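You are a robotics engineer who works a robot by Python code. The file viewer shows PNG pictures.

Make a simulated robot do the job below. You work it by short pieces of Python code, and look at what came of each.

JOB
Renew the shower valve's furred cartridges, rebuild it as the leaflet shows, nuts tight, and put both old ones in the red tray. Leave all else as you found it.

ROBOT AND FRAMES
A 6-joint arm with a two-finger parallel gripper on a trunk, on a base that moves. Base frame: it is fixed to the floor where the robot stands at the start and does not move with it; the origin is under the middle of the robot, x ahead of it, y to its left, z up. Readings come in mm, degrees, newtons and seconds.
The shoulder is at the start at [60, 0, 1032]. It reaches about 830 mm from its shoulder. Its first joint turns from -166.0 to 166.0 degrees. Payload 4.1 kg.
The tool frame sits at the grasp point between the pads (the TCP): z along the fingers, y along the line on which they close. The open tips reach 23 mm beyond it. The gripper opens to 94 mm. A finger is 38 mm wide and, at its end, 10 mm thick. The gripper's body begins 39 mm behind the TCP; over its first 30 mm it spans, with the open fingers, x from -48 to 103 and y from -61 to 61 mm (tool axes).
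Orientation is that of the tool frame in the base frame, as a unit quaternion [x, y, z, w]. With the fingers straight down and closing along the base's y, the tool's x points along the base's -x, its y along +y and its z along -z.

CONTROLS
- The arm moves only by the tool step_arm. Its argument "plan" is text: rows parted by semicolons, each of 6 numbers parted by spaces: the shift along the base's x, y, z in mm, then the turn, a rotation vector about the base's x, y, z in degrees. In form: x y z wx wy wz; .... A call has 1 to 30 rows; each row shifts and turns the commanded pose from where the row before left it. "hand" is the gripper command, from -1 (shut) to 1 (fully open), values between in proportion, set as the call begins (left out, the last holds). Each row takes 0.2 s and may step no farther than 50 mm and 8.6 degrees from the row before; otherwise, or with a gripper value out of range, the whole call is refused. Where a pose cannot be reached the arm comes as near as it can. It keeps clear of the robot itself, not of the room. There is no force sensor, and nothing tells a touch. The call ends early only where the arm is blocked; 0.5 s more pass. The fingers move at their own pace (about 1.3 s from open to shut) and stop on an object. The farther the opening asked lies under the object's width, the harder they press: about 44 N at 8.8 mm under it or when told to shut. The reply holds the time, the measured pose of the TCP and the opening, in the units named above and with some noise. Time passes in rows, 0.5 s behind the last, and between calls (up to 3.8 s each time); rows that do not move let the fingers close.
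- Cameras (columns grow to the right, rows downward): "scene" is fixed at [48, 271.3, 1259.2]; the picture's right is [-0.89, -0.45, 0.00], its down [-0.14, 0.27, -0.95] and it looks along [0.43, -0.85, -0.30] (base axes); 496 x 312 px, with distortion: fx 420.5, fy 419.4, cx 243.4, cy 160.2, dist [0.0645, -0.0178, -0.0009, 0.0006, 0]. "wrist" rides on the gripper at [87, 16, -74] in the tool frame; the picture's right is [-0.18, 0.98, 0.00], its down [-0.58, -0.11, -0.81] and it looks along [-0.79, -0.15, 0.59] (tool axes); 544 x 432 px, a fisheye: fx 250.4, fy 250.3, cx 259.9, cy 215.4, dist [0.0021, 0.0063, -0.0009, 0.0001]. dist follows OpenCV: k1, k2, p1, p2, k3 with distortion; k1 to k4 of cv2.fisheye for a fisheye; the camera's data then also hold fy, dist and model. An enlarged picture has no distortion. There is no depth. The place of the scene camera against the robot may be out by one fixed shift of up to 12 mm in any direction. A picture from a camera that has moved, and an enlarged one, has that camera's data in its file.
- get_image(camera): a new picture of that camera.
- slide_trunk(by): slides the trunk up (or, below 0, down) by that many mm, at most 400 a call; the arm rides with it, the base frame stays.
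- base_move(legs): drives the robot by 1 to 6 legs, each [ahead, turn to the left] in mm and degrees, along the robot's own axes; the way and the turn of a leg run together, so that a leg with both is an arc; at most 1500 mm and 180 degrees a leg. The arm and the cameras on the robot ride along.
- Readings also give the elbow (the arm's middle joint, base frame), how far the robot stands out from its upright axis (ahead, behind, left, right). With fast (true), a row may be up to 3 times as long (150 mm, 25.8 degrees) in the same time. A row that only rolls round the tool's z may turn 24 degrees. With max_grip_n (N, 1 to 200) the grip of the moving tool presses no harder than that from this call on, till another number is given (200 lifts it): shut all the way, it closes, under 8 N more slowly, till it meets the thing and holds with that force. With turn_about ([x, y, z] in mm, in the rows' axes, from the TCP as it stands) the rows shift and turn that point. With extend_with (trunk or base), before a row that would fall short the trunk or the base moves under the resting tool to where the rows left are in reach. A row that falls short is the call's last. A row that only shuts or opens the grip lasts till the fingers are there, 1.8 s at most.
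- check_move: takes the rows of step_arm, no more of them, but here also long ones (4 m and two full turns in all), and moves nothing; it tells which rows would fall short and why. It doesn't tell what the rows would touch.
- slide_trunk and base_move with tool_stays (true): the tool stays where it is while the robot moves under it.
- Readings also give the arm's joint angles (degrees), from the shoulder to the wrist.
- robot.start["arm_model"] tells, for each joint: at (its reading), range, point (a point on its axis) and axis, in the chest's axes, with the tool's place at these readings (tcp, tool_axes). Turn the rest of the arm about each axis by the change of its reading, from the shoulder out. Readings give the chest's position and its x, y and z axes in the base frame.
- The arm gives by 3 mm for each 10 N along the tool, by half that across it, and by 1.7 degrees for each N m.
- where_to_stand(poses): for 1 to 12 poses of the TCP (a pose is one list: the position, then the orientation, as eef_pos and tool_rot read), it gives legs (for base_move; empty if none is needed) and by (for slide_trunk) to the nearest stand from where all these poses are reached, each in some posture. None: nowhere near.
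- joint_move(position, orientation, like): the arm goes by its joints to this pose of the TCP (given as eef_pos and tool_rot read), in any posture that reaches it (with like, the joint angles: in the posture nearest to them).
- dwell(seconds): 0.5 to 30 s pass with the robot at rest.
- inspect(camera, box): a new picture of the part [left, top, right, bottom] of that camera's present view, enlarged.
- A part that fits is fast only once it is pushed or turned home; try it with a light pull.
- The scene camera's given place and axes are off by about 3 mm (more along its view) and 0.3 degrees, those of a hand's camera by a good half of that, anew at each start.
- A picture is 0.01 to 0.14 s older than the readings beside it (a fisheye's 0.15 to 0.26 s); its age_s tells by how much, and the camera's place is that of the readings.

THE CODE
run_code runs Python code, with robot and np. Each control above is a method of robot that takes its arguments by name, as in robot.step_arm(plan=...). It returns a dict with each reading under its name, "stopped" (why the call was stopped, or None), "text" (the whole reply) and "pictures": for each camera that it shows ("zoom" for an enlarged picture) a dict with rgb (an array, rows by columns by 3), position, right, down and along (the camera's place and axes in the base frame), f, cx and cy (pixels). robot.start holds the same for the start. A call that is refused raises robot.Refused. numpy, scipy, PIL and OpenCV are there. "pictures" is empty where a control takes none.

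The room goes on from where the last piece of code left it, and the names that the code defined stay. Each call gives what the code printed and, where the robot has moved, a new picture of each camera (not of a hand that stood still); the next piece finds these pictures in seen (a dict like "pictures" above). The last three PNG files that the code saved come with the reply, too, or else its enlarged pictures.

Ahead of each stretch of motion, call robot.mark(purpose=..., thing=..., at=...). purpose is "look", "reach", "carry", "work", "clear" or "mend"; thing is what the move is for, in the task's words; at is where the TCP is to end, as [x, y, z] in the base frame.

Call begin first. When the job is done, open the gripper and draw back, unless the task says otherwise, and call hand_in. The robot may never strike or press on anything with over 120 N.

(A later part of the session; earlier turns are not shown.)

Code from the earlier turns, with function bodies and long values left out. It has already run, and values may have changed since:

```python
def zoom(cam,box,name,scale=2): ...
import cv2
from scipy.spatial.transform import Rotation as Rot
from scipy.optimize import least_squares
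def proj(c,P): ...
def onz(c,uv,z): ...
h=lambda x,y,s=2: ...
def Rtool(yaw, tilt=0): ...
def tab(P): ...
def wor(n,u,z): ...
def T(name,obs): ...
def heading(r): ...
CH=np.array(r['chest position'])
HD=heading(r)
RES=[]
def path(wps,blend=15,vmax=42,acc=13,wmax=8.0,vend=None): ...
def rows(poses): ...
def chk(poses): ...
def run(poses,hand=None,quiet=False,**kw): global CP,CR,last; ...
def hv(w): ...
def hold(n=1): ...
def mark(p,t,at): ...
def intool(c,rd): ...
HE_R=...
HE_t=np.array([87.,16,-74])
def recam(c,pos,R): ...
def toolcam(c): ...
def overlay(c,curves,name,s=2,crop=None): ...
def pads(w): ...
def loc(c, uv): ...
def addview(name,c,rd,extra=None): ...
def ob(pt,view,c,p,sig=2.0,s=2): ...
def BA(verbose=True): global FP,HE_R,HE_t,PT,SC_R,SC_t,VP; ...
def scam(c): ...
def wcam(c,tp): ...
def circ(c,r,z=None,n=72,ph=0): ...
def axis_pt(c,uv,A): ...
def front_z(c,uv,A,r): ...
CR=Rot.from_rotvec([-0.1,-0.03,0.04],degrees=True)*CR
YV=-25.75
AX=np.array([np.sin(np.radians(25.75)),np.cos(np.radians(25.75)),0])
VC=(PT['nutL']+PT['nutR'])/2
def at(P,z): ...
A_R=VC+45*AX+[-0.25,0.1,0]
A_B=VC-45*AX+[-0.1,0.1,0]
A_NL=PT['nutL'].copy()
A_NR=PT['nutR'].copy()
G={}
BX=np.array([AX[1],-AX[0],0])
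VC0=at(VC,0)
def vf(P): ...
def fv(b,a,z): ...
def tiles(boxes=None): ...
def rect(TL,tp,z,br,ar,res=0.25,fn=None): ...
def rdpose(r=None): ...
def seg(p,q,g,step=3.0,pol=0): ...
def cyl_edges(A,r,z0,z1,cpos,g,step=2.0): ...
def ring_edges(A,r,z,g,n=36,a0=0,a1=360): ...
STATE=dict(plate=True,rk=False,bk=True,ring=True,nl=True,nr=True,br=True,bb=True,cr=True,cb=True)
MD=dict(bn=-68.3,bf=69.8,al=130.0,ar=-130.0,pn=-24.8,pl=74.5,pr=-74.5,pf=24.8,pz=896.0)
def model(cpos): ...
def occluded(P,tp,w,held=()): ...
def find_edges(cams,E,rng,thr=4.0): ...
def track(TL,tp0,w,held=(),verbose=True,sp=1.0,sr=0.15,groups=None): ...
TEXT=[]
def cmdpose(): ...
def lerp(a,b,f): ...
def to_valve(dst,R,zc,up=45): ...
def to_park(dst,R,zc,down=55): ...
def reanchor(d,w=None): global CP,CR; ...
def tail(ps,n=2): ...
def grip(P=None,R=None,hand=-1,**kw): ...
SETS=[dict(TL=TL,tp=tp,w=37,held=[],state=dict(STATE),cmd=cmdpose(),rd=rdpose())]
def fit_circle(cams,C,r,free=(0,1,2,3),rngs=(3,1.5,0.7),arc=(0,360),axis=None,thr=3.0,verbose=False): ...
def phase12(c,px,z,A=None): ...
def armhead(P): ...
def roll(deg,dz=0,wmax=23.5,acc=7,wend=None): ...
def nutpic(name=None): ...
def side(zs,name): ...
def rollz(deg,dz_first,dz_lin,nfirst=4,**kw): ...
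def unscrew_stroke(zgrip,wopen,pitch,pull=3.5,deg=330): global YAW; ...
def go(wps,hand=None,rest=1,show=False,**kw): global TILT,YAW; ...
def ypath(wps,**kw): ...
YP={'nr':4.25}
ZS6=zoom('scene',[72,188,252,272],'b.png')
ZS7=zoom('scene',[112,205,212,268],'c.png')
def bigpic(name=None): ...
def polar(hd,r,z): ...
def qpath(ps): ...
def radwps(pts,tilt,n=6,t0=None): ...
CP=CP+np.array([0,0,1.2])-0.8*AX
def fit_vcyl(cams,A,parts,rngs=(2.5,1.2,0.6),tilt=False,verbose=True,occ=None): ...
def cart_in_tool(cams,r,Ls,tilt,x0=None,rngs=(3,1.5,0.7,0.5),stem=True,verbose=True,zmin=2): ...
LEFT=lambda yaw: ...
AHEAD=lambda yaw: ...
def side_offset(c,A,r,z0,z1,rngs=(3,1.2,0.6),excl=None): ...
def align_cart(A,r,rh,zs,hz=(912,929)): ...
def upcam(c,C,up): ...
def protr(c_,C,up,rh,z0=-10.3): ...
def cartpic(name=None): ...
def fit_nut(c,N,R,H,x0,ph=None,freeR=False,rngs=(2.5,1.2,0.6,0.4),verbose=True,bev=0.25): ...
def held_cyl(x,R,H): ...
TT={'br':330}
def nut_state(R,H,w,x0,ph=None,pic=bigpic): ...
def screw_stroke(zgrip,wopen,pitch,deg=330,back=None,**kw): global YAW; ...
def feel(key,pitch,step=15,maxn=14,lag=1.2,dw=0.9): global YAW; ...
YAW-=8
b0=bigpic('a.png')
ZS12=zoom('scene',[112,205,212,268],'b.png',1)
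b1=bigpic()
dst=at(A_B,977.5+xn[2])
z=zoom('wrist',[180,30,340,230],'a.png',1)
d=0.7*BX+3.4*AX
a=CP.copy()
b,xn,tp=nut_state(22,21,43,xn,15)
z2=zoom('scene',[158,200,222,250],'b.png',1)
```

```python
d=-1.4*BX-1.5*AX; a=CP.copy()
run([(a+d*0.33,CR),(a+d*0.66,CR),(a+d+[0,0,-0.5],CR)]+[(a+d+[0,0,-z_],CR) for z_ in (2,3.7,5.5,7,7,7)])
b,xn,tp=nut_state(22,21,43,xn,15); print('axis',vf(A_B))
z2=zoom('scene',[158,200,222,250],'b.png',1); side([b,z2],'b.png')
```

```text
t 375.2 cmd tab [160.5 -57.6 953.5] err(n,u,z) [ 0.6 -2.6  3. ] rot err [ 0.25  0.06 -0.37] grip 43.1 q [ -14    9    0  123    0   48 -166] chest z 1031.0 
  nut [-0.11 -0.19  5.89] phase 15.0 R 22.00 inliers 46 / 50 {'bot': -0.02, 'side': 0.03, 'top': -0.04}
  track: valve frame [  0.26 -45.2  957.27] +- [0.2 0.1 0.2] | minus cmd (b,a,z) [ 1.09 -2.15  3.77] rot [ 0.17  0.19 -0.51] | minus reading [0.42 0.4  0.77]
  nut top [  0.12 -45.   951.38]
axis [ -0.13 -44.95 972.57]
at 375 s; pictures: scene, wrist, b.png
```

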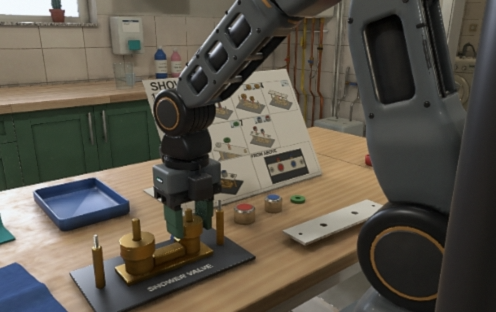

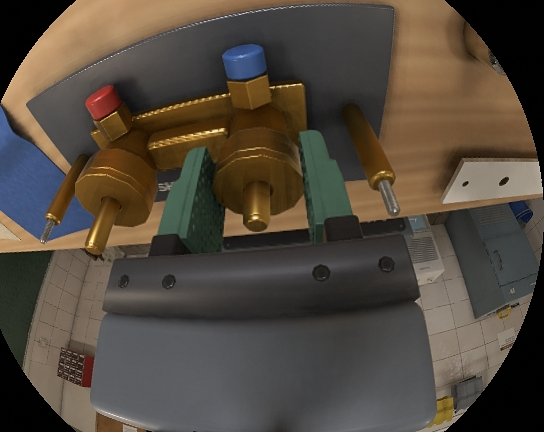

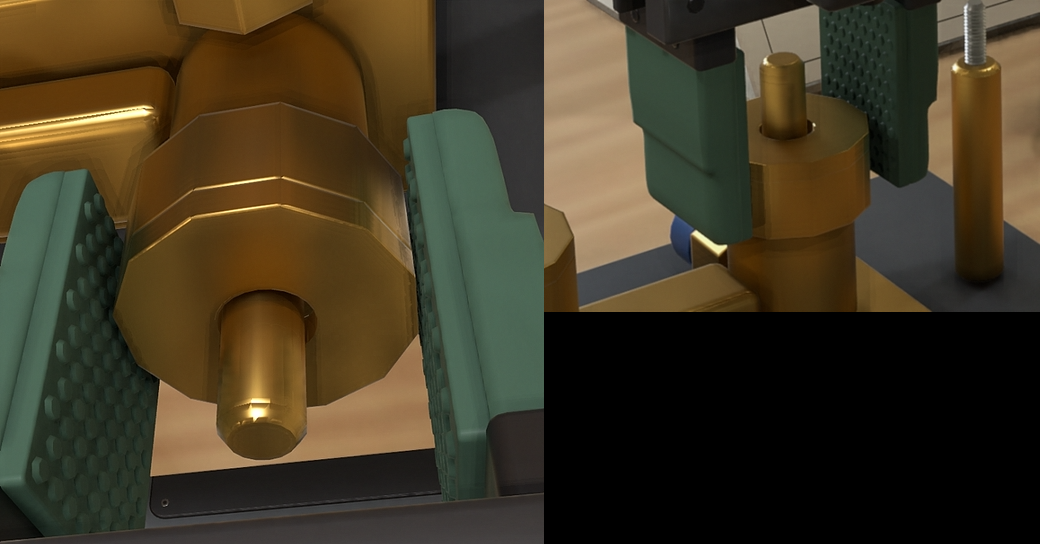

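```python
mark('work','brass nut (blue side)',at(A_B,952))
run(tail(roll(-330,-1.4,acc=5),1)); YAW-=330; TT['bb']=330
b1,x,tp=nut_state(22,21,43,xn,15); side([b,b1],'a.png')
```

```text
t 379.5 cmd tab [160.5 -57.6 952.1] err(n,u,z) [ 0.3 -2.   3.5] rot err [ 0.22  0.13 -0.27] grip 43.3 q [-14   9   0 123   0  48 164] chest z 1030.9 
  nut [-0.11 -0.17  5.86] phase 15.2 R 22.00 inliers 43 / 50 {'bot': -0.01, 'side': 0.02, 'top': -0.03}
  track: valve frame [  0.04 -46.09 954.19] +- [0.2 0.2 0.2] | minus cmd (b,a,z) [ 0.87 -3.04  2.09] rot [ 0.12  0.1  -0.31] | minus reading [ 0.46 -1.03 -1.41]
  nut top [ -0.16 -46.   948.33]
at 379 s; pictures: scene, wrist, a.png
```

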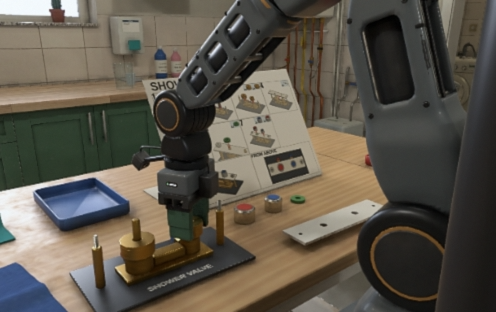

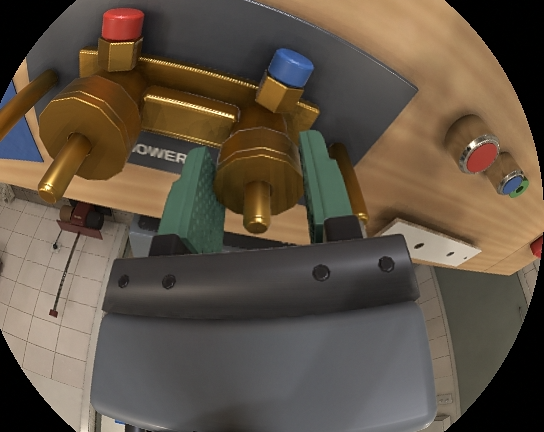

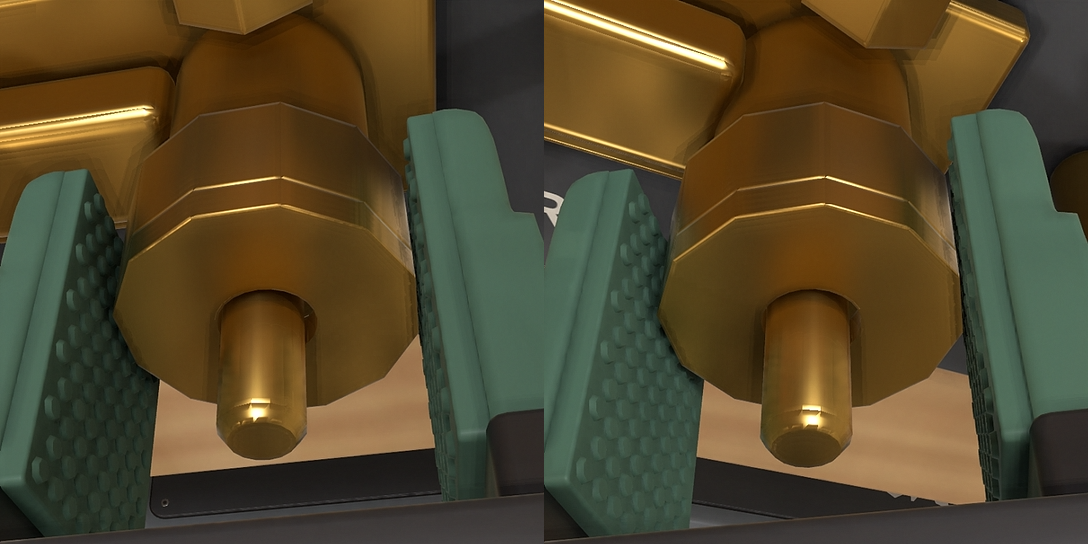

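```python
screw_stroke(954.0,54,1.5); screw_stroke(952.6,54,1.5); TT['bb']+=660
screw_stroke(951.6,54,1.5,deg=90,back=330); TT['bb']+=90
def tighten(key,pitch,R,H,z0,pic,step=12,maxn=10,slip=3.0):
    global YAW
    x=fit_nut(toolcam(pic()),12,R,H,np.array([0,0,z0])); p0=x[3]; e0=RES[-1]['w'][2]
    for k in range(maxn):
        if last['joint angles'][6]+step>168: print('end of wrist travel'); return False
        run(roll(-step,-pitch*step/360,acc=10)+[],quiet=True); YAW-=step; TT[key]+=step
        b=pic(); x=fit_nut(toolcam(b),12,R,H,x[:3],verbose=False); s=(p0-x[3]+10)%30-10
        print(TT[key],'lag %.2f'%(RES[-1]['w'][2]-e0),'slip %.1f'%s,'grip',last['grip_width'],'z %.1f'%last['eef_pos'][2],'x',x[:3])
        if s>slip: side([b],'a.png'); return True
    side([b],'a.png'); return False
tighten('bb',1.5,22,21,5,bigpic)
```

```text
t 388.8 cmd tab [160.5 -57.6 952.6] err(n,u,z) [-1.5 -3.5  0.5] rot err [-0.25  0.33 -0.27] grip 42.1 q [-14   9   0 124   0  47 164] chest z 1030.9 
t 398.0 cmd tab [160.5 -57.6 951.2] err(n,u,z) [-0.4 -1.1 -0.4] rot err [ 0.   0.  -0.5] grip 42.0 q [-14  10   0 124   0  47 164] chest z 1030.9 
t 405.1 cmd tab [160.5 -57.6 951.2] err(n,u,z) [ 0.4 -0.6  0.5] rot err [ 0.25  0.03 -0.24] grip 43.1 q [-14  10   0 124   0  47 -76] chest z 1030.9 
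  nut [ 0.75 -0.23  5.3 ] phase 16.0 R 22.00 inliers 43 / 50 {'bot': -0.0, 'side': 0.01, 'top': -0.03}
1092 lag 0.50 slip 0.3 grip 43.1 z 951.6 x [ 0.43 -0.59  5.75]
1104 lag 0.80 slip 1.9 grip 43.8 z 951.3 x [ 0.15 -0.06  5.35]
1116 lag 0.73 slip 12.8 grip 43.2 z 951.8 x [ 0.12 -0.16  5.83]
at 408 s; pictures: scene, wrist, a.png
```

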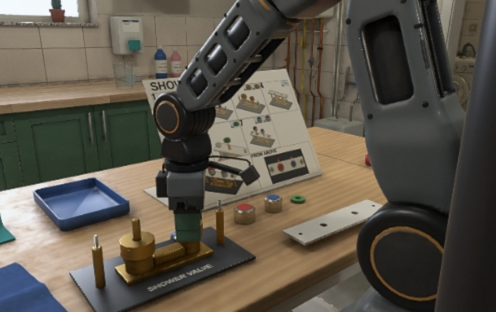

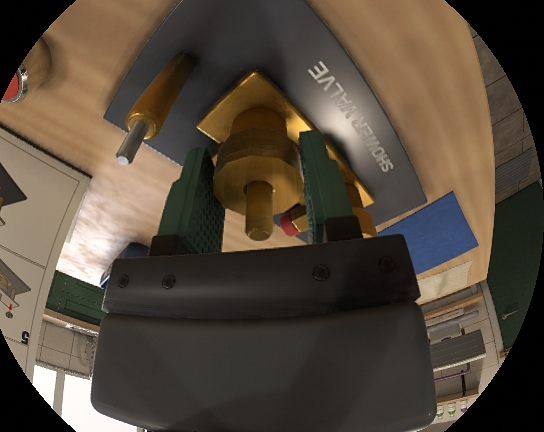

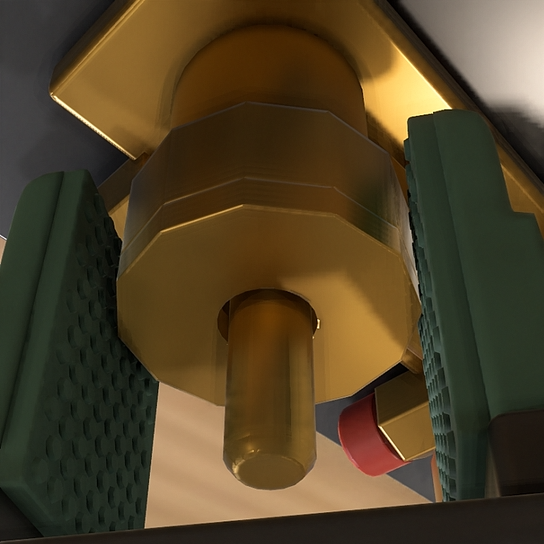

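```python
run(hold(),hand=hv(52),quiet=True)
run(hold(),hand=-1)
print(tighten('bb',1.5,22,21,5,bigpic,step=6,maxn=4))
```

```text
t 409.7 cmd tab [160.5 -57.6 951.1] err(n,u,z) [-0.4 -2.7  1.4] rot err [-0.14  0.08 -0.68] grip 43.3 q [-14  10   0 124   0  47 -40] chest z 1031.9 
  nut [-0.79 -0.17  5.37] phase 1.4 R 22.00 inliers 47 / 60 {'bot': -0.01, 'side': 0.01, 'top': 0.01}
1122 lag 1.16 slip 3.3 grip 43.3 z 952.5 x [-0.55 -0.18  5.33]
True
at 411 s; pictures: scene, wrist, a.png
```

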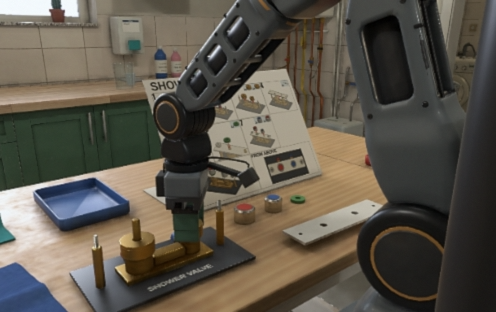

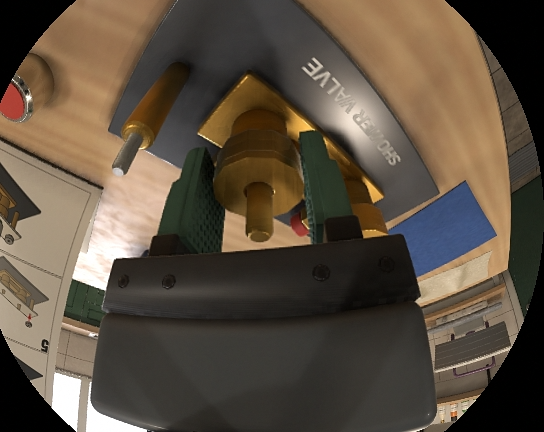

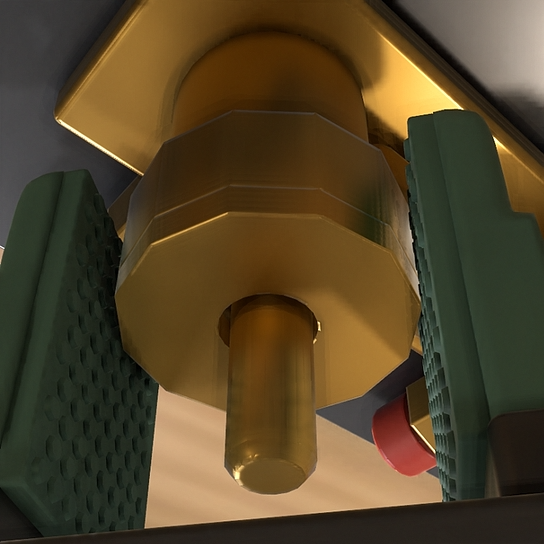

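```python
def world_phase(x): return (YAW+RES[-1]['w'][2]+180-x[3])%30
def ratchet(key,R,H,z0,pic,steps):
    global YAW
    x=np.array([0,0,z0])
    for stp in steps:
        run(tail(roll(-stp,0,acc=8),1),quiet=True); YAW-=stp; TT[key]+=stp
        b=pic(); x=fit_nut(toolcam(b),12,R,H,x[:3],verbose=False)
        print(TT[key],'rot err %.2f'%RES[-1]['w'][2],'phase in hand %.1f'%(x[3]%30),'nut angle %.1f'%world_phase(x),'grip',last['grip_width'])
    side([b],'a.png')
ratchet('bb',22,21,5,bigpic,[14,8])
```

```text
1136 rot err 1.25 phase in hand 15.4 nut angle 25.9 grip 42.3
1144 rot err 1.32 phase in hand 14.6 nut angle 18.7 grip 42.8
at 412 s; pictures: scene, wrist, a.png
```

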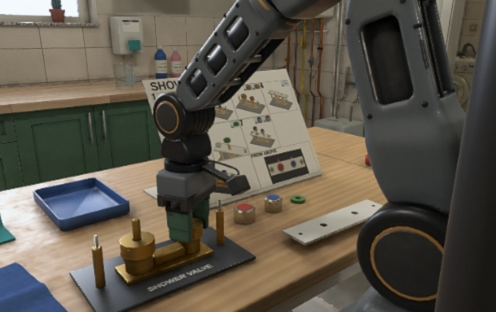

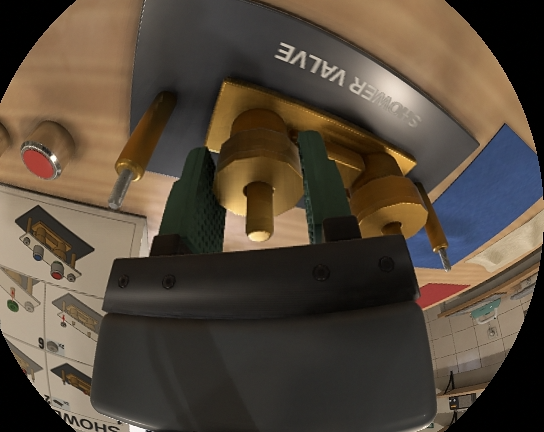

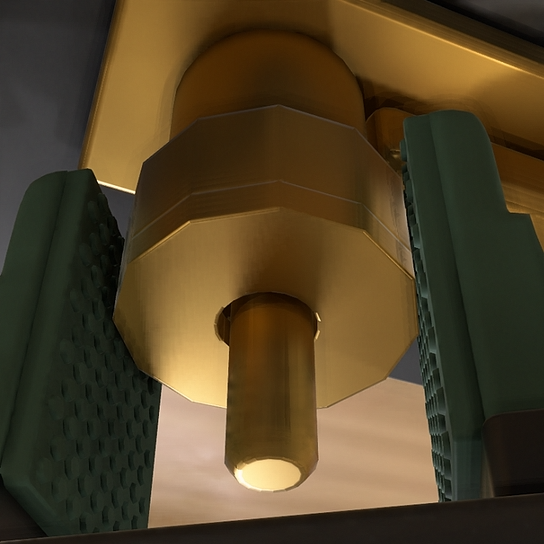

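```python
ratchet('bb',22,21,5,bigpic,[7])
```

```text
1151 rot err 1.10 phase in hand 6.8 nut angle 19.3 grip 43.6
at 413 s; pictures: scene, wrist, a.png
```

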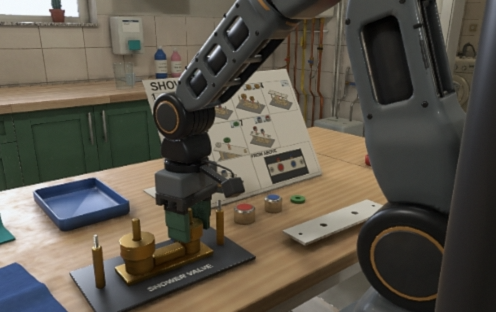

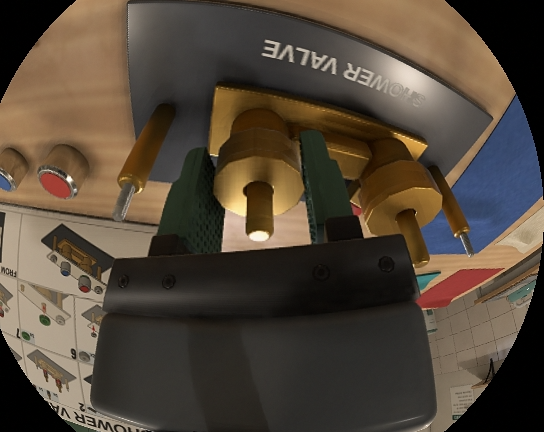

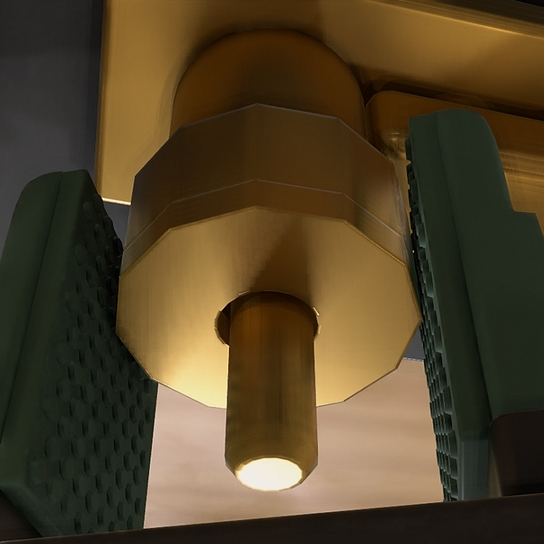

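```python
STATE['bb']=True
mark('clear','brass nut (blue side)',CP+[0,0,60])
run(hold(),hand=hv(54),quiet=True)
a=CP.copy(); dst=wor(80,-344.3,908.3); mark('reach','plate',dst)
go([(at(a,1018),None)],vmax=30,rest=0) if False else None
wps=[(at(a,1018),None),(at(lerp(a,dst,0.45),1012),30),(at(dst,962),YP['plate']),(dst,None)]
ps,y_,t_=ypath(wps,blend=18,vend=(8,5)); print([vf(p).round().astype(int).tolist() for p,_ in ps])
run(tail(ps,2),hand=hv(72)); YAW=y_
def fit_plate(TL,x0=None,verbose=True):
    cams=[toolcam(c) for c in TL]; x=np.array([0,0,10,0,0,0,7.0,29.0]) if x0 is None else x0.copy()
    S=[('e',s,u) for s in (1,-1) for u in np.r_[np.arange(30,100,3.0),np.arange(-60,-24,3.0)]]+[('h',cx,a) for cx in (45,-45) for a in np.radians(np.arange(0,360,12))]
    def geo(x):
        P=[];Tn=[]
        for k,p,q in S:
            if k=='e': P.append([q,p*x[7],0]); Tn.append([1,0,0])
            else: P.append([p+x[6]*np.cos(q),x[6]*np.sin(q),0]); Tn.append([-np.sin(q),np.cos(q),0])
        R=Rot.from_rotvec(x[3:6],degrees=True).as_matrix(); return np.array(P)@R.T+x[:3],np.array(Tn)@R.T
    for rng in (3,1.5,0.7,0.5):
        P,Tn=geo(x); F=find_edges(cams,[(p,t,'',0) for p,t in zip(P,Tn)],rng,2.0); k=[i for i,_,_ in F]; D=np.array([d for _,d,_ in F])@HE_R.T
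        def f(x):
            P,Tn=geo(x); P,Tn=P[k],Tn[k]; N=np.cross(Tn,P-HE_t); N/=np.linalg.norm(N,axis=1)[:,None]
            return np.r_[np.sum(N*D,1)*np.linalg.norm(P-HE_t,axis=1),x[3]*0.5,x[4]*0.3,(x[6]-7)*0.5,(x[7]-28.97)*10]
        s=least_squares(f,x,loss='cauchy',f_scale=max(0.1,rng/5)); x=s.x
    if verbose: print('  plate in tool',x[:3],'rot',x[3:6],'hole r %.2f'%x[6],'n',len(k),'mad %.2f'%np.median(abs(s.fun)))
    return x
def ptiles(): return tiles([[150,4,260,130],[240,4,340,130],[195,60,275,140],[215,170,330,255]])
xp0=fit_plate([G['plate']]); xp0=fit_plate([G['plate_up']]); xp=fit_plate(ptiles())
z=zoom('wrist',[130,10,400,250],'x.png',1); side([G['plate_down'],z],'x.png')
```

```text
[[-1, -43, 957], [-1, -43, 976], [-1, -43, 1006], [-7, -69, 1017], [-14, -99, 1015], [-22, -128, 1014], [-29, -158, 1013], [-37, -191, 1006], [-46, -228, 995], [-55, -265, 983], [-65, -302, 972], [-72, -331, 955], [-72, -332, 930], [-72, -332, 917], [-72, -332, 912], [-72, -332, 908]]
t 417.4 cmd tab [  80.  -344.3  908.3] err(n,u,z) [-1.1 -3.   1.1] rot err [ 0.16 -0.04 -0.33] grip 71.4 q [  37   12    0  130    0   38 -126] chest z 1031.9 
  plate in tool [ 1.94 -0.26 10.72] rot [0.06 0.17 0.13] hole r 7.13 n 106 mad 0.03
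  plate in tool [ 1.98 -0.27 10.75] rot [0.14 0.16 0.11] hole r 7.08 n 115 mad 0.03
  plate in tool [ 0.92 -1.54 12.58] rot [ 0.14  0.3  -0.01] hole r 7.12 n 114 mad 0.01
at 417 s; pictures: scene, wrist, x.png
```

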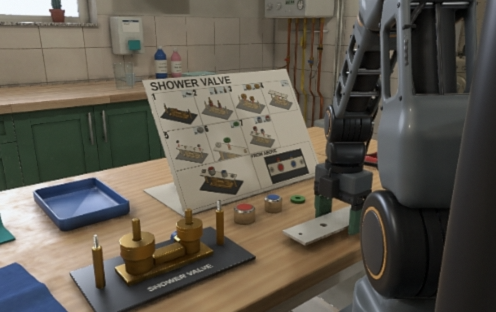

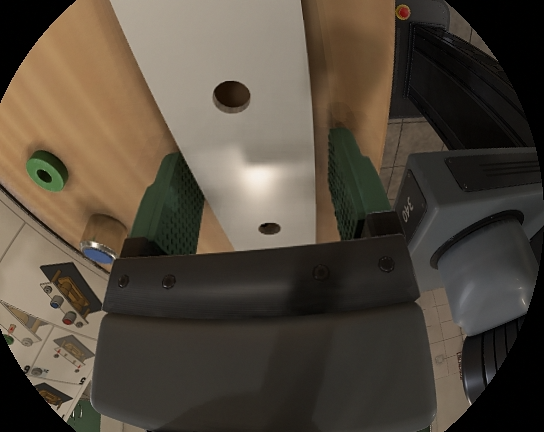

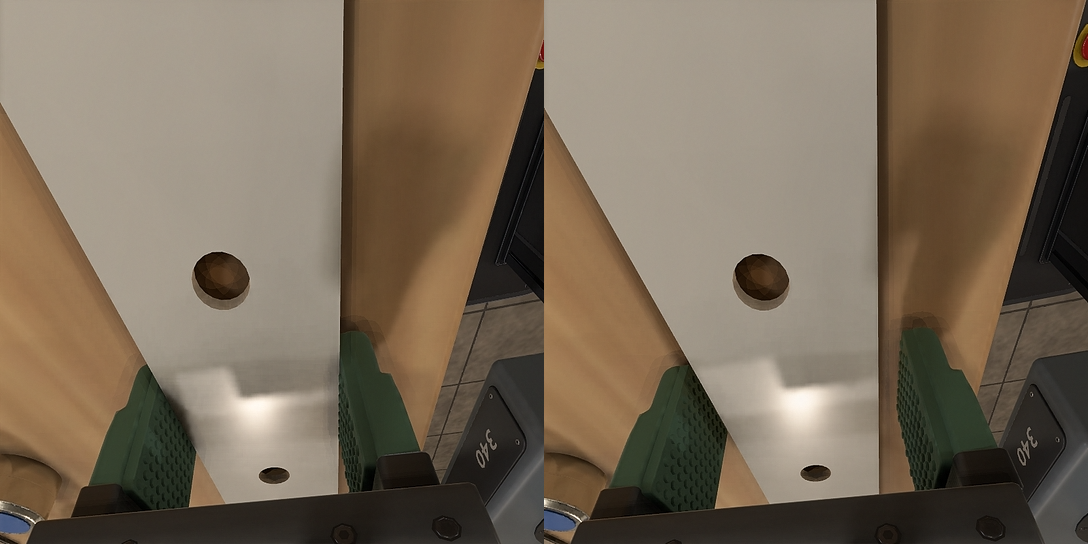

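```python
run([(CP-1.3*LEFT(YAW)+[0,0,-1.3],CR)],quiet=True); grip()
xp=fit_plate(ptiles(),xp)
a=CP.copy(); dst=fv(-0.4,2.5,979.3+4+5+xp[2]); mark('carry','plate',fv(0,0,958.5+xp[2]))
go([(a+[0,0,45],None),(at(lerp(a,dst,0.27),1008),None),(at(lerp(a,dst,0.9),1012),None),(at(dst,1010),None),(dst,None)],blend=16,vmax=36,acc=9,vend=(6,4),rest=3,show=True)
xp=fit_plate(ptiles(),xp)
_occ=occluded; HELD_PLATE=None
def occluded(P,tp,w,held=()):
    o=_occ(P,tp,w,held)
    if HELD_PLATE is not None:
        p,R=tp; Q=(P-p)@R; v=HE_t-Q
        for zz in (HELD_PLATE[2],HELD_PLATE[2]+5):
            t=(zz-Q[:,2])/v[:,2]; X=Q+v*t[:,None]; o|=(t>0)&(t<1)&(abs(X[:,1]-HELD_PLATE[1])<31)&(abs(X[:,0]-HELD_PLATE[0])<124)
    return o
def plate_pose(tp,xp):
    R=tp[1]@Rot.from_rotvec(xp[3:6],degrees=True).as_matrix(); C=tp[0]+tp[1]@xp[:3]; d=-R[:,0]
    print('  plate centre',vf(C),'yaw off %.2f'%np.degrees(np.arctan2(-d@BX,d@AX)),'pitch %.2f'%np.degrees(d[2]),'ends b',vf(C+105*d)[0].round(2),vf(C-105*d)[0].round(2)); return C,d
S=[s for s in SETS if s['w']==57][0]; HELD_PLATE=xp0; st0=dict(STATE)
tp0=track(S['TL'],S['tp'],57,verbose=2,sp=1.5); print('reference (on the valve, before removal)'); plate_pose(tp0,xp0)
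HELD_PLATE=xp; TL=tiles(); tp=track(TL,rdpose(),57,verbose=2,sp=1.5); plate_pose(tp,xp)
ZP1=zoom('scene',[72,205,162,262],'a.png'); ZP2=zoom('scene',[165,172,255,229],'b.png')
```

```text
t 419.1 cmd tab [  81.3 -344.3  907. ] err(n,u,z) [-0.5 -2.4  1.3] rot err [ 0.16 -0.04 -0.33] grip 57.1 q [  37   12    0  130    0   38 -126] chest z 1031.9 
  plate in tool [ 0.62 -0.23 10.14] rot [ 0.17  0.25 -0.02] hole r 7.12 n 114 mad 0.01
[[-71, -332, 912], [-71, -332, 924], [-71, -331, 946], [-66, -311, 965], [-60, -282, 983], [-54, -253, 1001], [-47, -221, 1008], [-40, -187, 1009], [-33, -153, 1010], [-26, -119, 1010], [-19, -85, 1011], [-12, -52, 1012], [-6, -26, 1012], [-3, -8, 1010], [-1, 1, 1005], [-1, 2, 1002], [0, 2, 998]]
t 423.2 cmd tab [162.4 -12.  998.4] err(n,u,z) [ 0.5 -1.4  2.1] rot err [ 0.16 -0.04 -0.33] grip 57.1 q [-20   7   0 118   0  56 -68] chest z 1031.9 
  plate in tool [ 0.63 -0.23 10.12] rot [ 0.14  0.25 -0.02] hole r 7.12 n 114 mad 0.01
  track: valve frame [  0.03   1.13 967.63] +- [0.2 0.5 0.8] | minus cmd (b,a,z) [  0.43  -1.37 -30.81] rot [-0.03 -0.11 -0.27] | minus reading [-0.11  0.38 -0.81]
   {'bN': (40, 0.16, 0.02), 'txtA': (97, 0.02, 0.09), 'txtB': (53, -0.04, 0.12)}
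reference (on the valve, before removal)
  plate centre [  0.33  -0.84 956.87] yaw off 0.12 pitch -0.13 ends b 0.11 0.55
  track: valve frame [  0.15  -0.79 999.18] +- [0.3 0.5 0.8] | minus cmd (b,a,z) [ 0.55 -3.29  0.74] rot [ 0.16 -0.06 -0.2 ] | minus reading [-0.04 -1.88 -1.32]
   {'bN': (34, 0.3, 0.08), 'txtA': (92, -0.0, 0.05), 'txtB': (42, 0.04, 0.11)}
  plate centre [  0.38  -1.39 989.06] yaw off 0.31 pitch -0.08 ends b -0.19 0.95
at 423 s; pictures: scene, wrist, a.png, b.png
```

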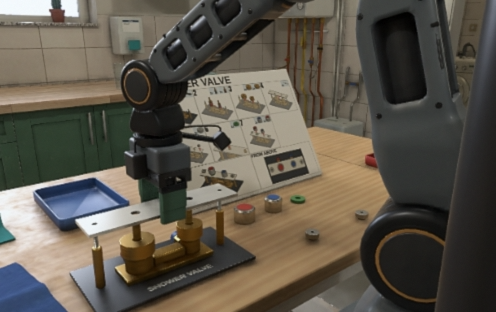

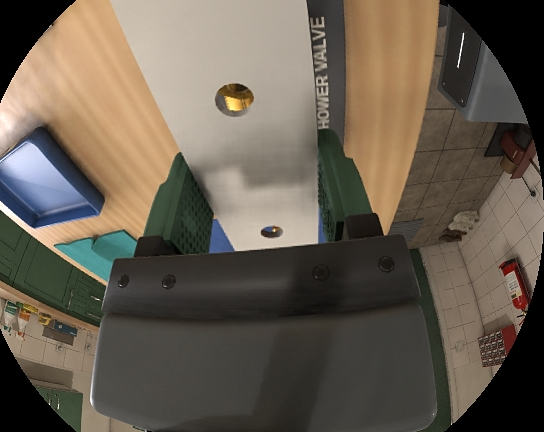

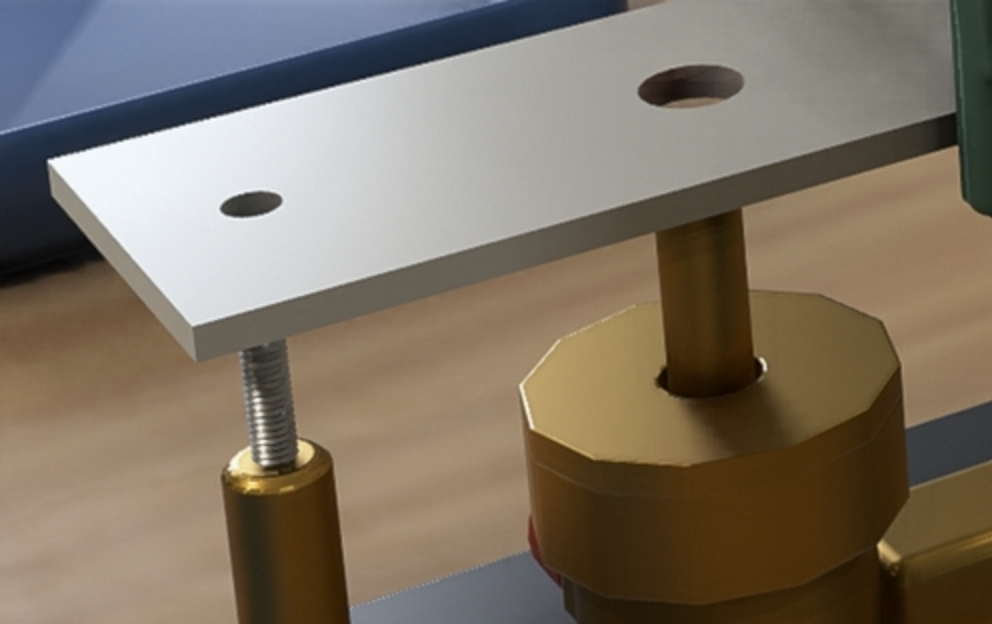

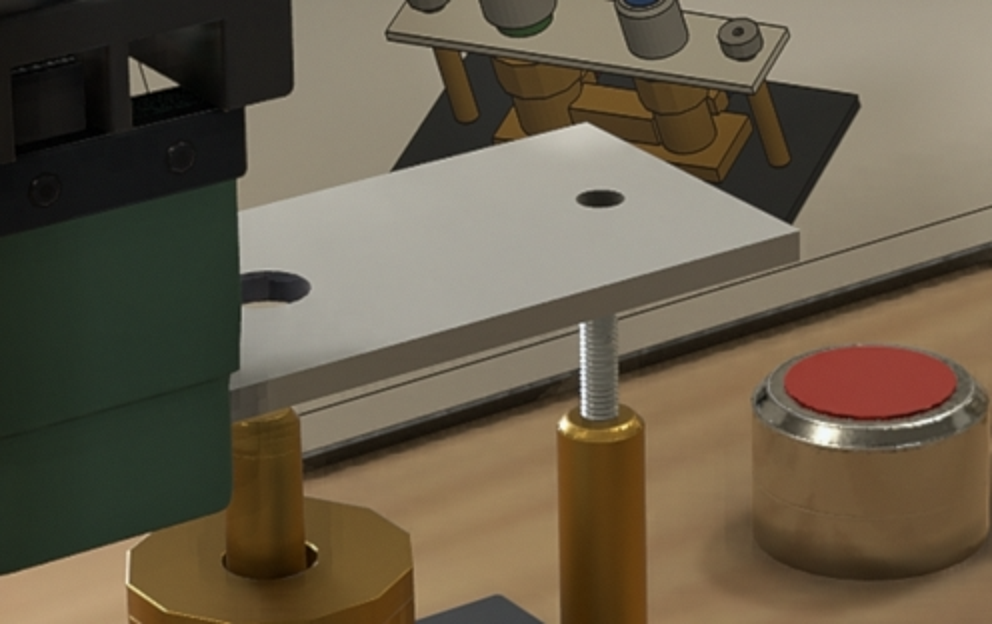

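```python
for nm,zz,p,A in (('L',ZP1,(251,204),A_NL),('red',ZP1,(691,86),A_R),('R',ZP2,(600,198),A_NR)): print(nm,axis_pt(scam(zz),h(*p),A))
YAW-=0.15; Rn=Rtool(YAW); a=CP+0.6*AX
run([(a+[0,0,-z_],Rn) for z_ in (1,3,5,7,9,10,10,10)])
TL=tiles(); tp=track(TL,rdpose(),57,verbose=1,sp=1.5); plate_pose(tp,xp)
ZP1=zoom('scene',[72,205,162,262],'a.png'); ZP2=zoom('scene',[165,172,255,229],'b.png')
```

```text
L (-0.8636532220235958, 989.7420461140837)
red (-0.8514772450991274, 989.9088244856558)
R (-0.9781482960246739, 989.8620057436269)
t 425.0 cmd tab [162.5 -11.4 988.4] err(n,u,z) [ 0.2 -1.1  1.6] rot err [ 0.16 -0.04 -0.18] grip 57.1 q [-20   8   0 118   0  54 -68] chest z 1031.9 
  track: valve frame [  0.62   3.51 989.27] +- [0.3 0.6 1. ] | minus cmd (b,a,z) [1.02 0.41 0.83] rot [ 0.15 -0.06 -0.23] | minus reading [ 0.77  1.48 -0.73]
  plate centre [  0.85   2.91 979.14] yaw off 0.14 pitch -0.08 ends b 0.6 1.1
at 425 s; pictures: scene, wrist, a.png, b.png
```

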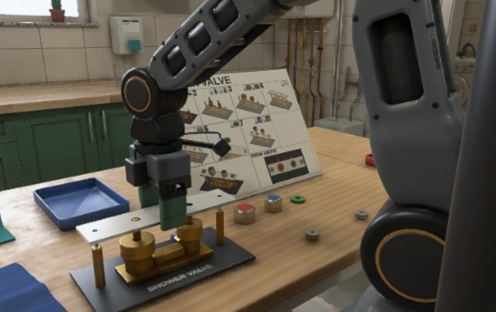

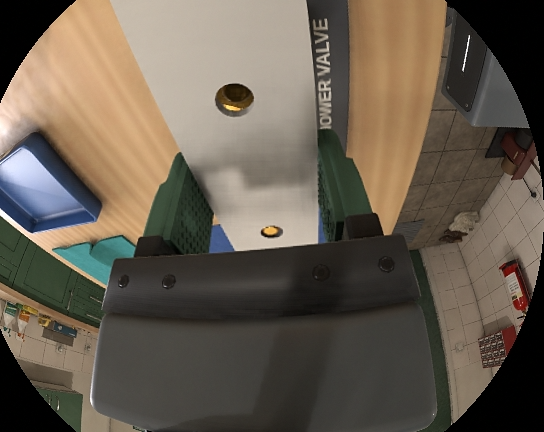

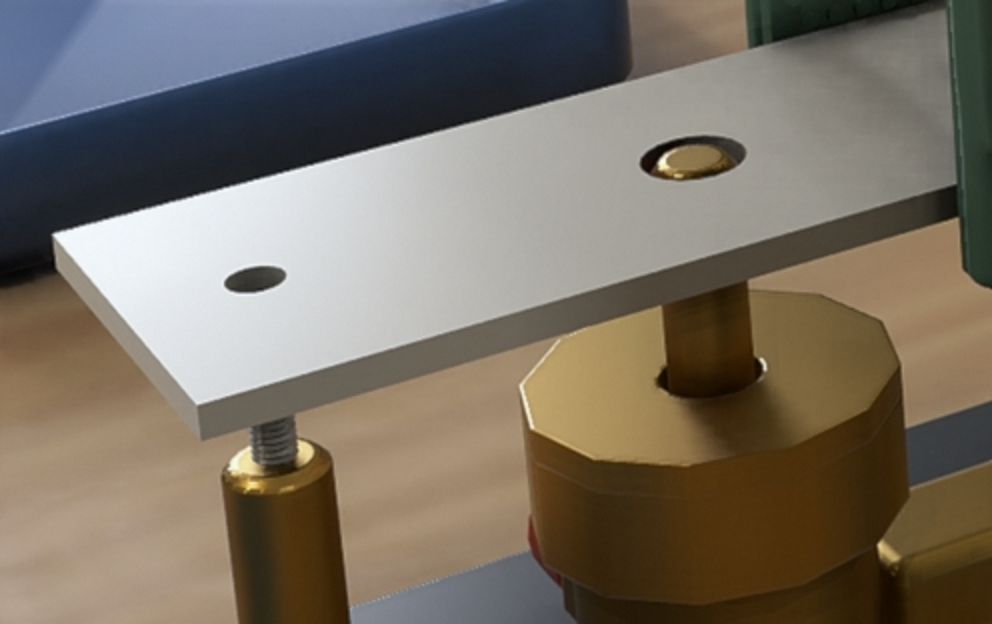

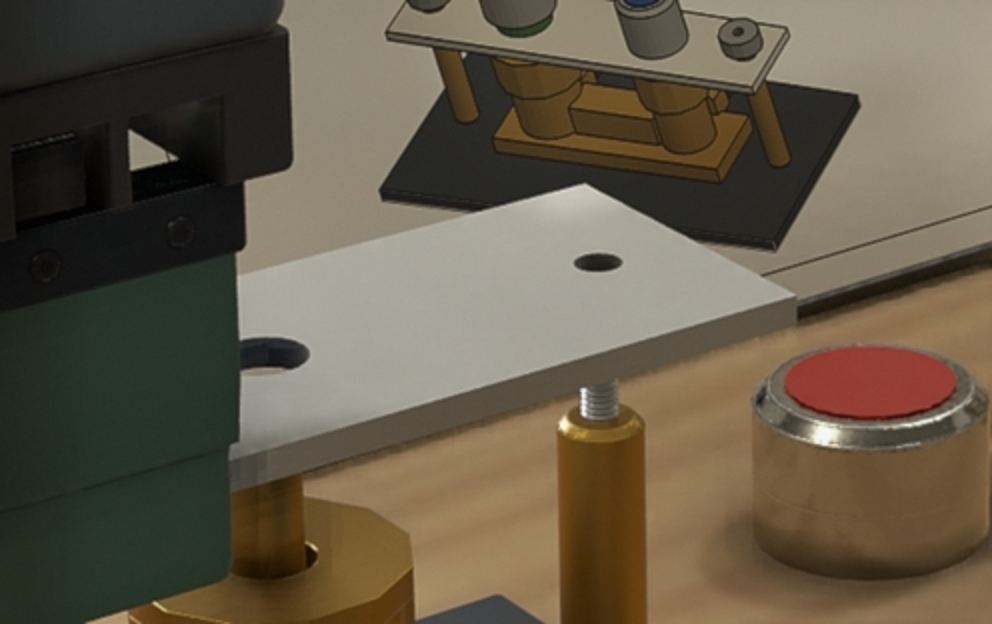

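```python
for nm,zz,p,A in (('L',ZP1,(255,279),A_NL),('red',ZP1,(693,157),A_R),('R',ZP2,(598,262),A_NR)): print(nm,axis_pt(scam(zz),h(*p),A))
a=CP.copy()
run([(a+[0,0,-z_],CR) for z_ in (1.5,3.5,5.5,7.5,10,13)]); assert RES[-1]['e'][2]<4.5
run([(at(a,z_),CR) for z_ in (973,970,967.5,966,966)])
z=zoom('scene',[72,188,252,272],'b.png')
```

```text
L (-0.2878982028494989, 979.1284865080165)
red (-0.326940133534954, 979.3391269894394)
R (-0.4885352287992787, 979.1783030696413)
t 426.7 cmd tab [162.5 -11.4 975.4] err(n,u,z) [-1.3 -2.8  0.9] rot err [ 0.16 -0.04 -0.18] grip 57.1 q [-20   9   0 119   0  52 -68] chest z 1031.9 
t 427.7 cmd tab [162.5 -11.4 966. ] err(n,u,z) [-0.9 -0.8  3.1] rot err [ 0.16 -0.04 -0.33] grip 57.1 q [-20  10   0 120   0  50 -68] chest z 1032.0
at 428 s; pictures: scene, wrist, b.png
```

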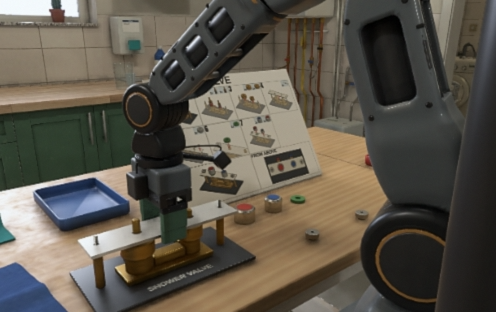

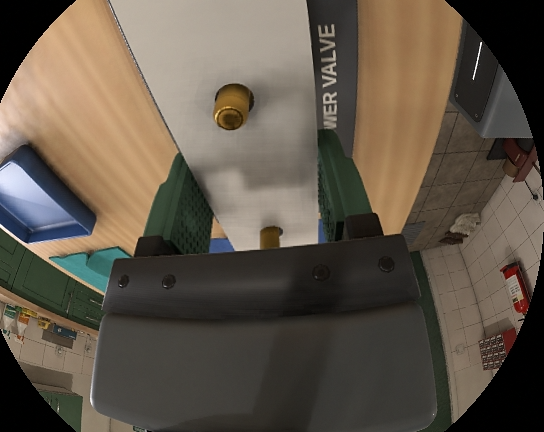

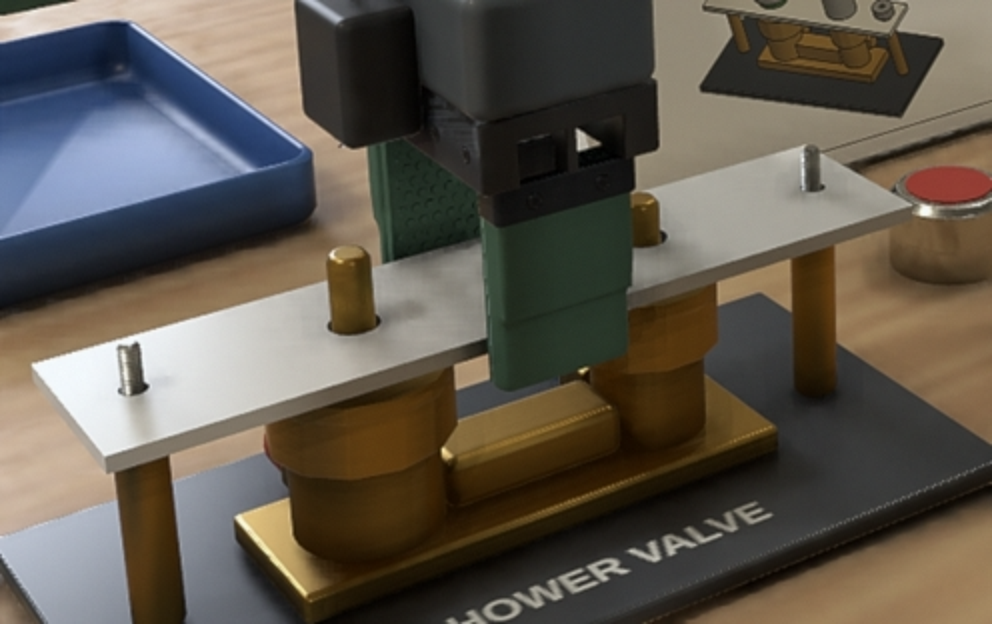

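```python
mark('clear','plate',CP+[0,0,50])
run([(CP+[0,0,1.0],CR),(CP+[0,0,1.5],CR)],hand=hv(72)); HELD_PLATE=None
def valve_check():
    zR=zoom('scene',[180,200,264,266],'x.png',1); zL=zoom('scene',[60,230,144,296],'x.png',1)
    print('post R %.2f post L %.2f'%(side_offset(scam(zR),A_NR,6.95,900,948)[1],side_offset(scam(zL),A_NL,6.95,892,935)[1])); return zR,zL
zR,zL=valve_check()
ZS13=zoom('scene',[72,188,252,272],'x.png',1)
def shift(a,b,box):
    x0,y0,x1,y1=box; A=cv2.cvtColor(a['rgb'],cv2.COLOR_RGB2GRAY).astype(np.float32)[y0:y1,x0:x1]; B=cv2.cvtColor(b['rgb'],cv2.COLOR_RGB2GRAY).astype(np.float32)[y0:y1,x0:x1]
    W=np.eye(2,3,dtype=np.float32); cc,W=cv2.findTransformECC(A,B,W,cv2.MOTION_TRANSLATION); return W[:,2].round(2),round(cc,2)
for nm,box in dict(text=(230,255,400,305),postR=(385,150,430,205),postL=(45,245,105,310),plinthL=(105,245,175,312),knob=(460,80,496,145),tray=(0,100,165,150)).items(): print(nm,shift(ZS6,ZS13,box))
print('mm per px',np.linalg.norm(at(VC,900)-SC_t)/ZS13['f'])
```

```text
t 428.5 cmd tab [162.5 -11.4 967.5] err(n,u,z) [-0.7 -3.5  0.7] rot err [ 0.16 -0.04 -0.33] grip 71.9 q [-20  10   0 120   0  50 -68] chest z 1031.9 
post R -0.36 post L -0.13
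text (array([0.83, 0.76], dtype=float32), 0.99)
postR (array([0.72, 0.43], dtype=float32), 1.0)
postL (array([0.62, 0.99], dtype=float32), 1.0)
plinthL (array([0.6 , 0.79], dtype=float32), 1.0)
knob (array([-0.07,  0.01], dtype=float32), 0.99)
tray (array([-0.34,  0.42], dtype=float32), 0.97)
mm per px 0.6056240152215339
at 429 s; pictures: scene, wrist, x.png
```

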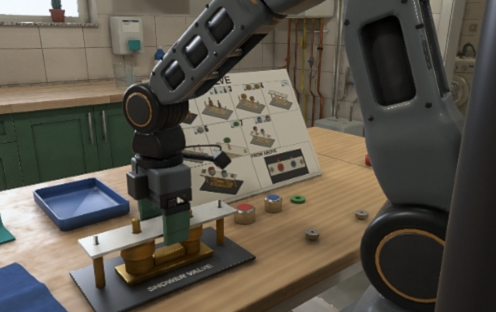

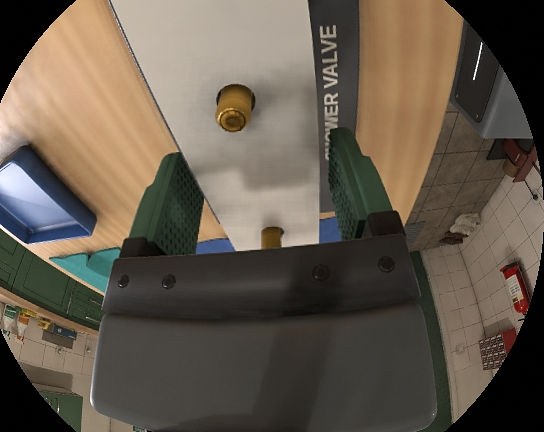

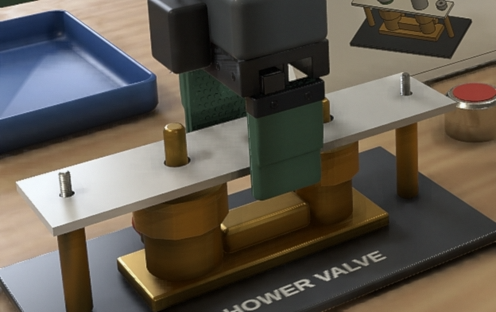

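```python
def world_shift(P,duv,z=ZS13):
    c=scam(z); return onz(c,proj(c,P)+duv,P[2])-P
pts=[fv(-50,0,887),at(A_NR,900),at(A_NL,900),fv(-24,74,896)]; dd=[world_shift(P,shift(ZS6,ZS13,b)[0]) for P,b in zip(pts,[(230,255,400,305),(385,150,430,205),(45,245,105,310),(105,245,175,312)])]
print('valve shift (b,a)',[(round(d@BX,2),round(d@AX,2)) for d in dd])
pp=[fv(-29,121.7,958.5),fv(29,121.7,958.5),fv(-29,-121.7,958.5)]; dp=[world_shift(P,shift(ZS6,ZS13,b)[0]) for P,b in zip(pp,[(40,215,62,245),(8,172,36,200),(436,90,458,114)])]
print('plate shift (b,a)',[(round(d@BX,2),round(d@AX,2)) for d in dp])
dV=np.mean(dd,0); VC0=VC0+dV; A_R=A_R+dV; A_B=A_B+dV; A_NL=A_NL+dV; A_NR=A_NR+dV; TEXT=[(p+dV,t,g,s) for p,t,g,s in TEXT]
dP=np.mean(dp,0)-dV; MD['plate']=(-28.76+dP@BX,29.17+dP@BX,-121.7+dP@AX,121.75+dP@AX); STATE['plate']=True; print(dV,MD['plate'])
a=CP.copy(); dst=wor(81.6,-271.8,903.0); mark('reach','left thumb nut',dst)
go([(at(a,1015),None),(at(lerp(a,dst,0.6),1012),None),(at(dst,955),YP['nl']),(dst,None)],blend=18,vend=(8,5),rest=2,show=True)
n0=nutpic('a.png'); x=fit_nut(toolcam(n0),12,12.7,9.4,np.array([0,0,11.]))
```

```text
valve shift (b,a) [(np.float64(-0.93), np.float64(-0.0)), (np.float64(-0.75), np.float64(-0.05)), (np.float64(-1.11), np.float64(0.05)), (np.float64(-0.88), np.float64(0.03))]
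plate shift (b,a) [(np.float64(-1.47), np.float64(0.04)), (np.float64(-1.54), np.float64(-0.07)), (np.float64(-1.16), np.float64(-0.11))]
[-0.82  0.41  0.  ] (np.float64(-29.234975010626705), np.float64(28.695024989373298), np.float64(-121.75600468156375), np.float64(121.69399531843625))
[[1, 3, 974], [1, 3, 992], [-3, -9, 1014], [-13, -47, 1014], [-24, -86, 1013], [-35, -125, 1013], [-45, -163, 1007], [-55, -197, 989], [-64, -232, 970], [-72, -258, 949], [-72, -260, 925], [-72, -260, 912], [-72, -260, 907], [-72, -260, 903]]
t 431.8 cmd tab [  81.6 -271.8  903. ] err(n,u,z) [-0.3 -2.6  2.3] rot err [ 0.  -0.  -0.4] grip 71.9 q [  26    7    0  138    0   35 -114] chest z 1031.9 
  nut [-2.95 -1.62 13.78] phase 7.6 R 12.70 inliers 41 / 55 {'bot': 0.03, 'side': -0.21, 'top': 0.03}
at 432 s; pictures: scene, wrist, a.png
```

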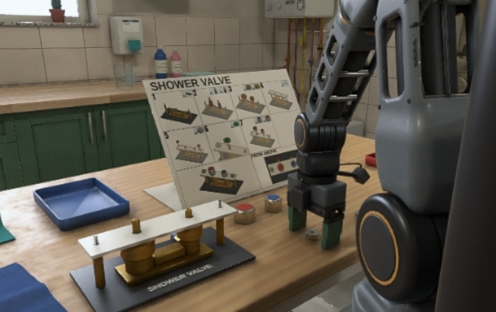

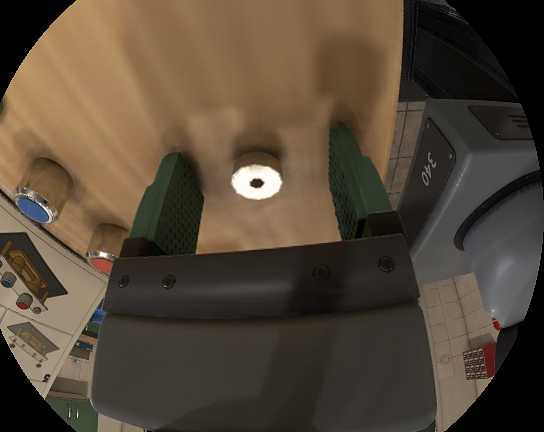

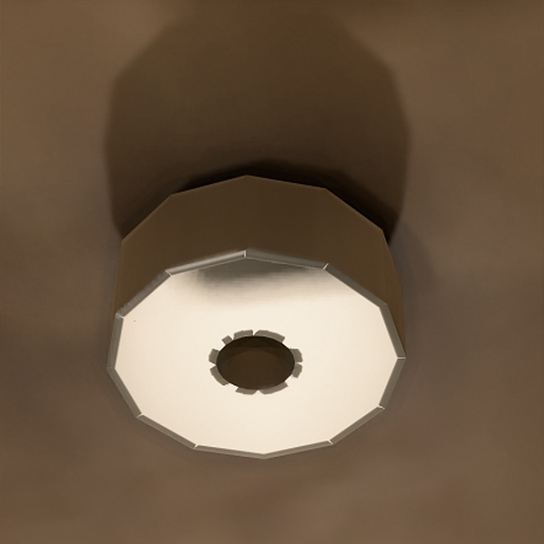

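```python
top=[(245,249),(329,263),(388,305),(405,358),(384,408),(331,446),(265,459),(196,449),(138,418),(108,369),(116,316),(166,271)]; bot={0:(248,176),1:(327,188),2:(382,230),10:(122,240),11:(172,196)}
ct=toolcam(n0)
def f(y,R):
    a=np.radians(y[3]+30*np.arange(12)); P=np.stack([y[0]+R*np.cos(a),y[1]+R*np.sin(a),y[2]+0*a],1)
    return np.r_[(proj(ct,P+[0,0,0.3])-top).ravel(),(proj(ct,P[list(bot)]+[0,0,y[4]])-list(bot.values())).ravel()]
for R in (12.7,13,13.2):
    s=least_squares(f,[0,0,11,8,9.5],args=(R,)); print(R,s.x,np.sqrt(np.mean(s.fun**2)))
print('hole ray at z=11',onz(ct,(255,363),11.0))
zs=zoom('scene',[280,195,350,255],'b.png'); 
```

```text
12.7 [-0.84 -1.01 11.14  7.51  9.19] 0.9813739251725893
13 [-2.9  -1.43 13.12  7.51  9.4 ] 0.9813739251725672
13.2 [-4.27 -1.71 14.45  7.51  9.54] 0.9813739251725592
hole ray at z=11 [-0.29 -0.99 11.  ]
at 432 s; pictures: b.png
```

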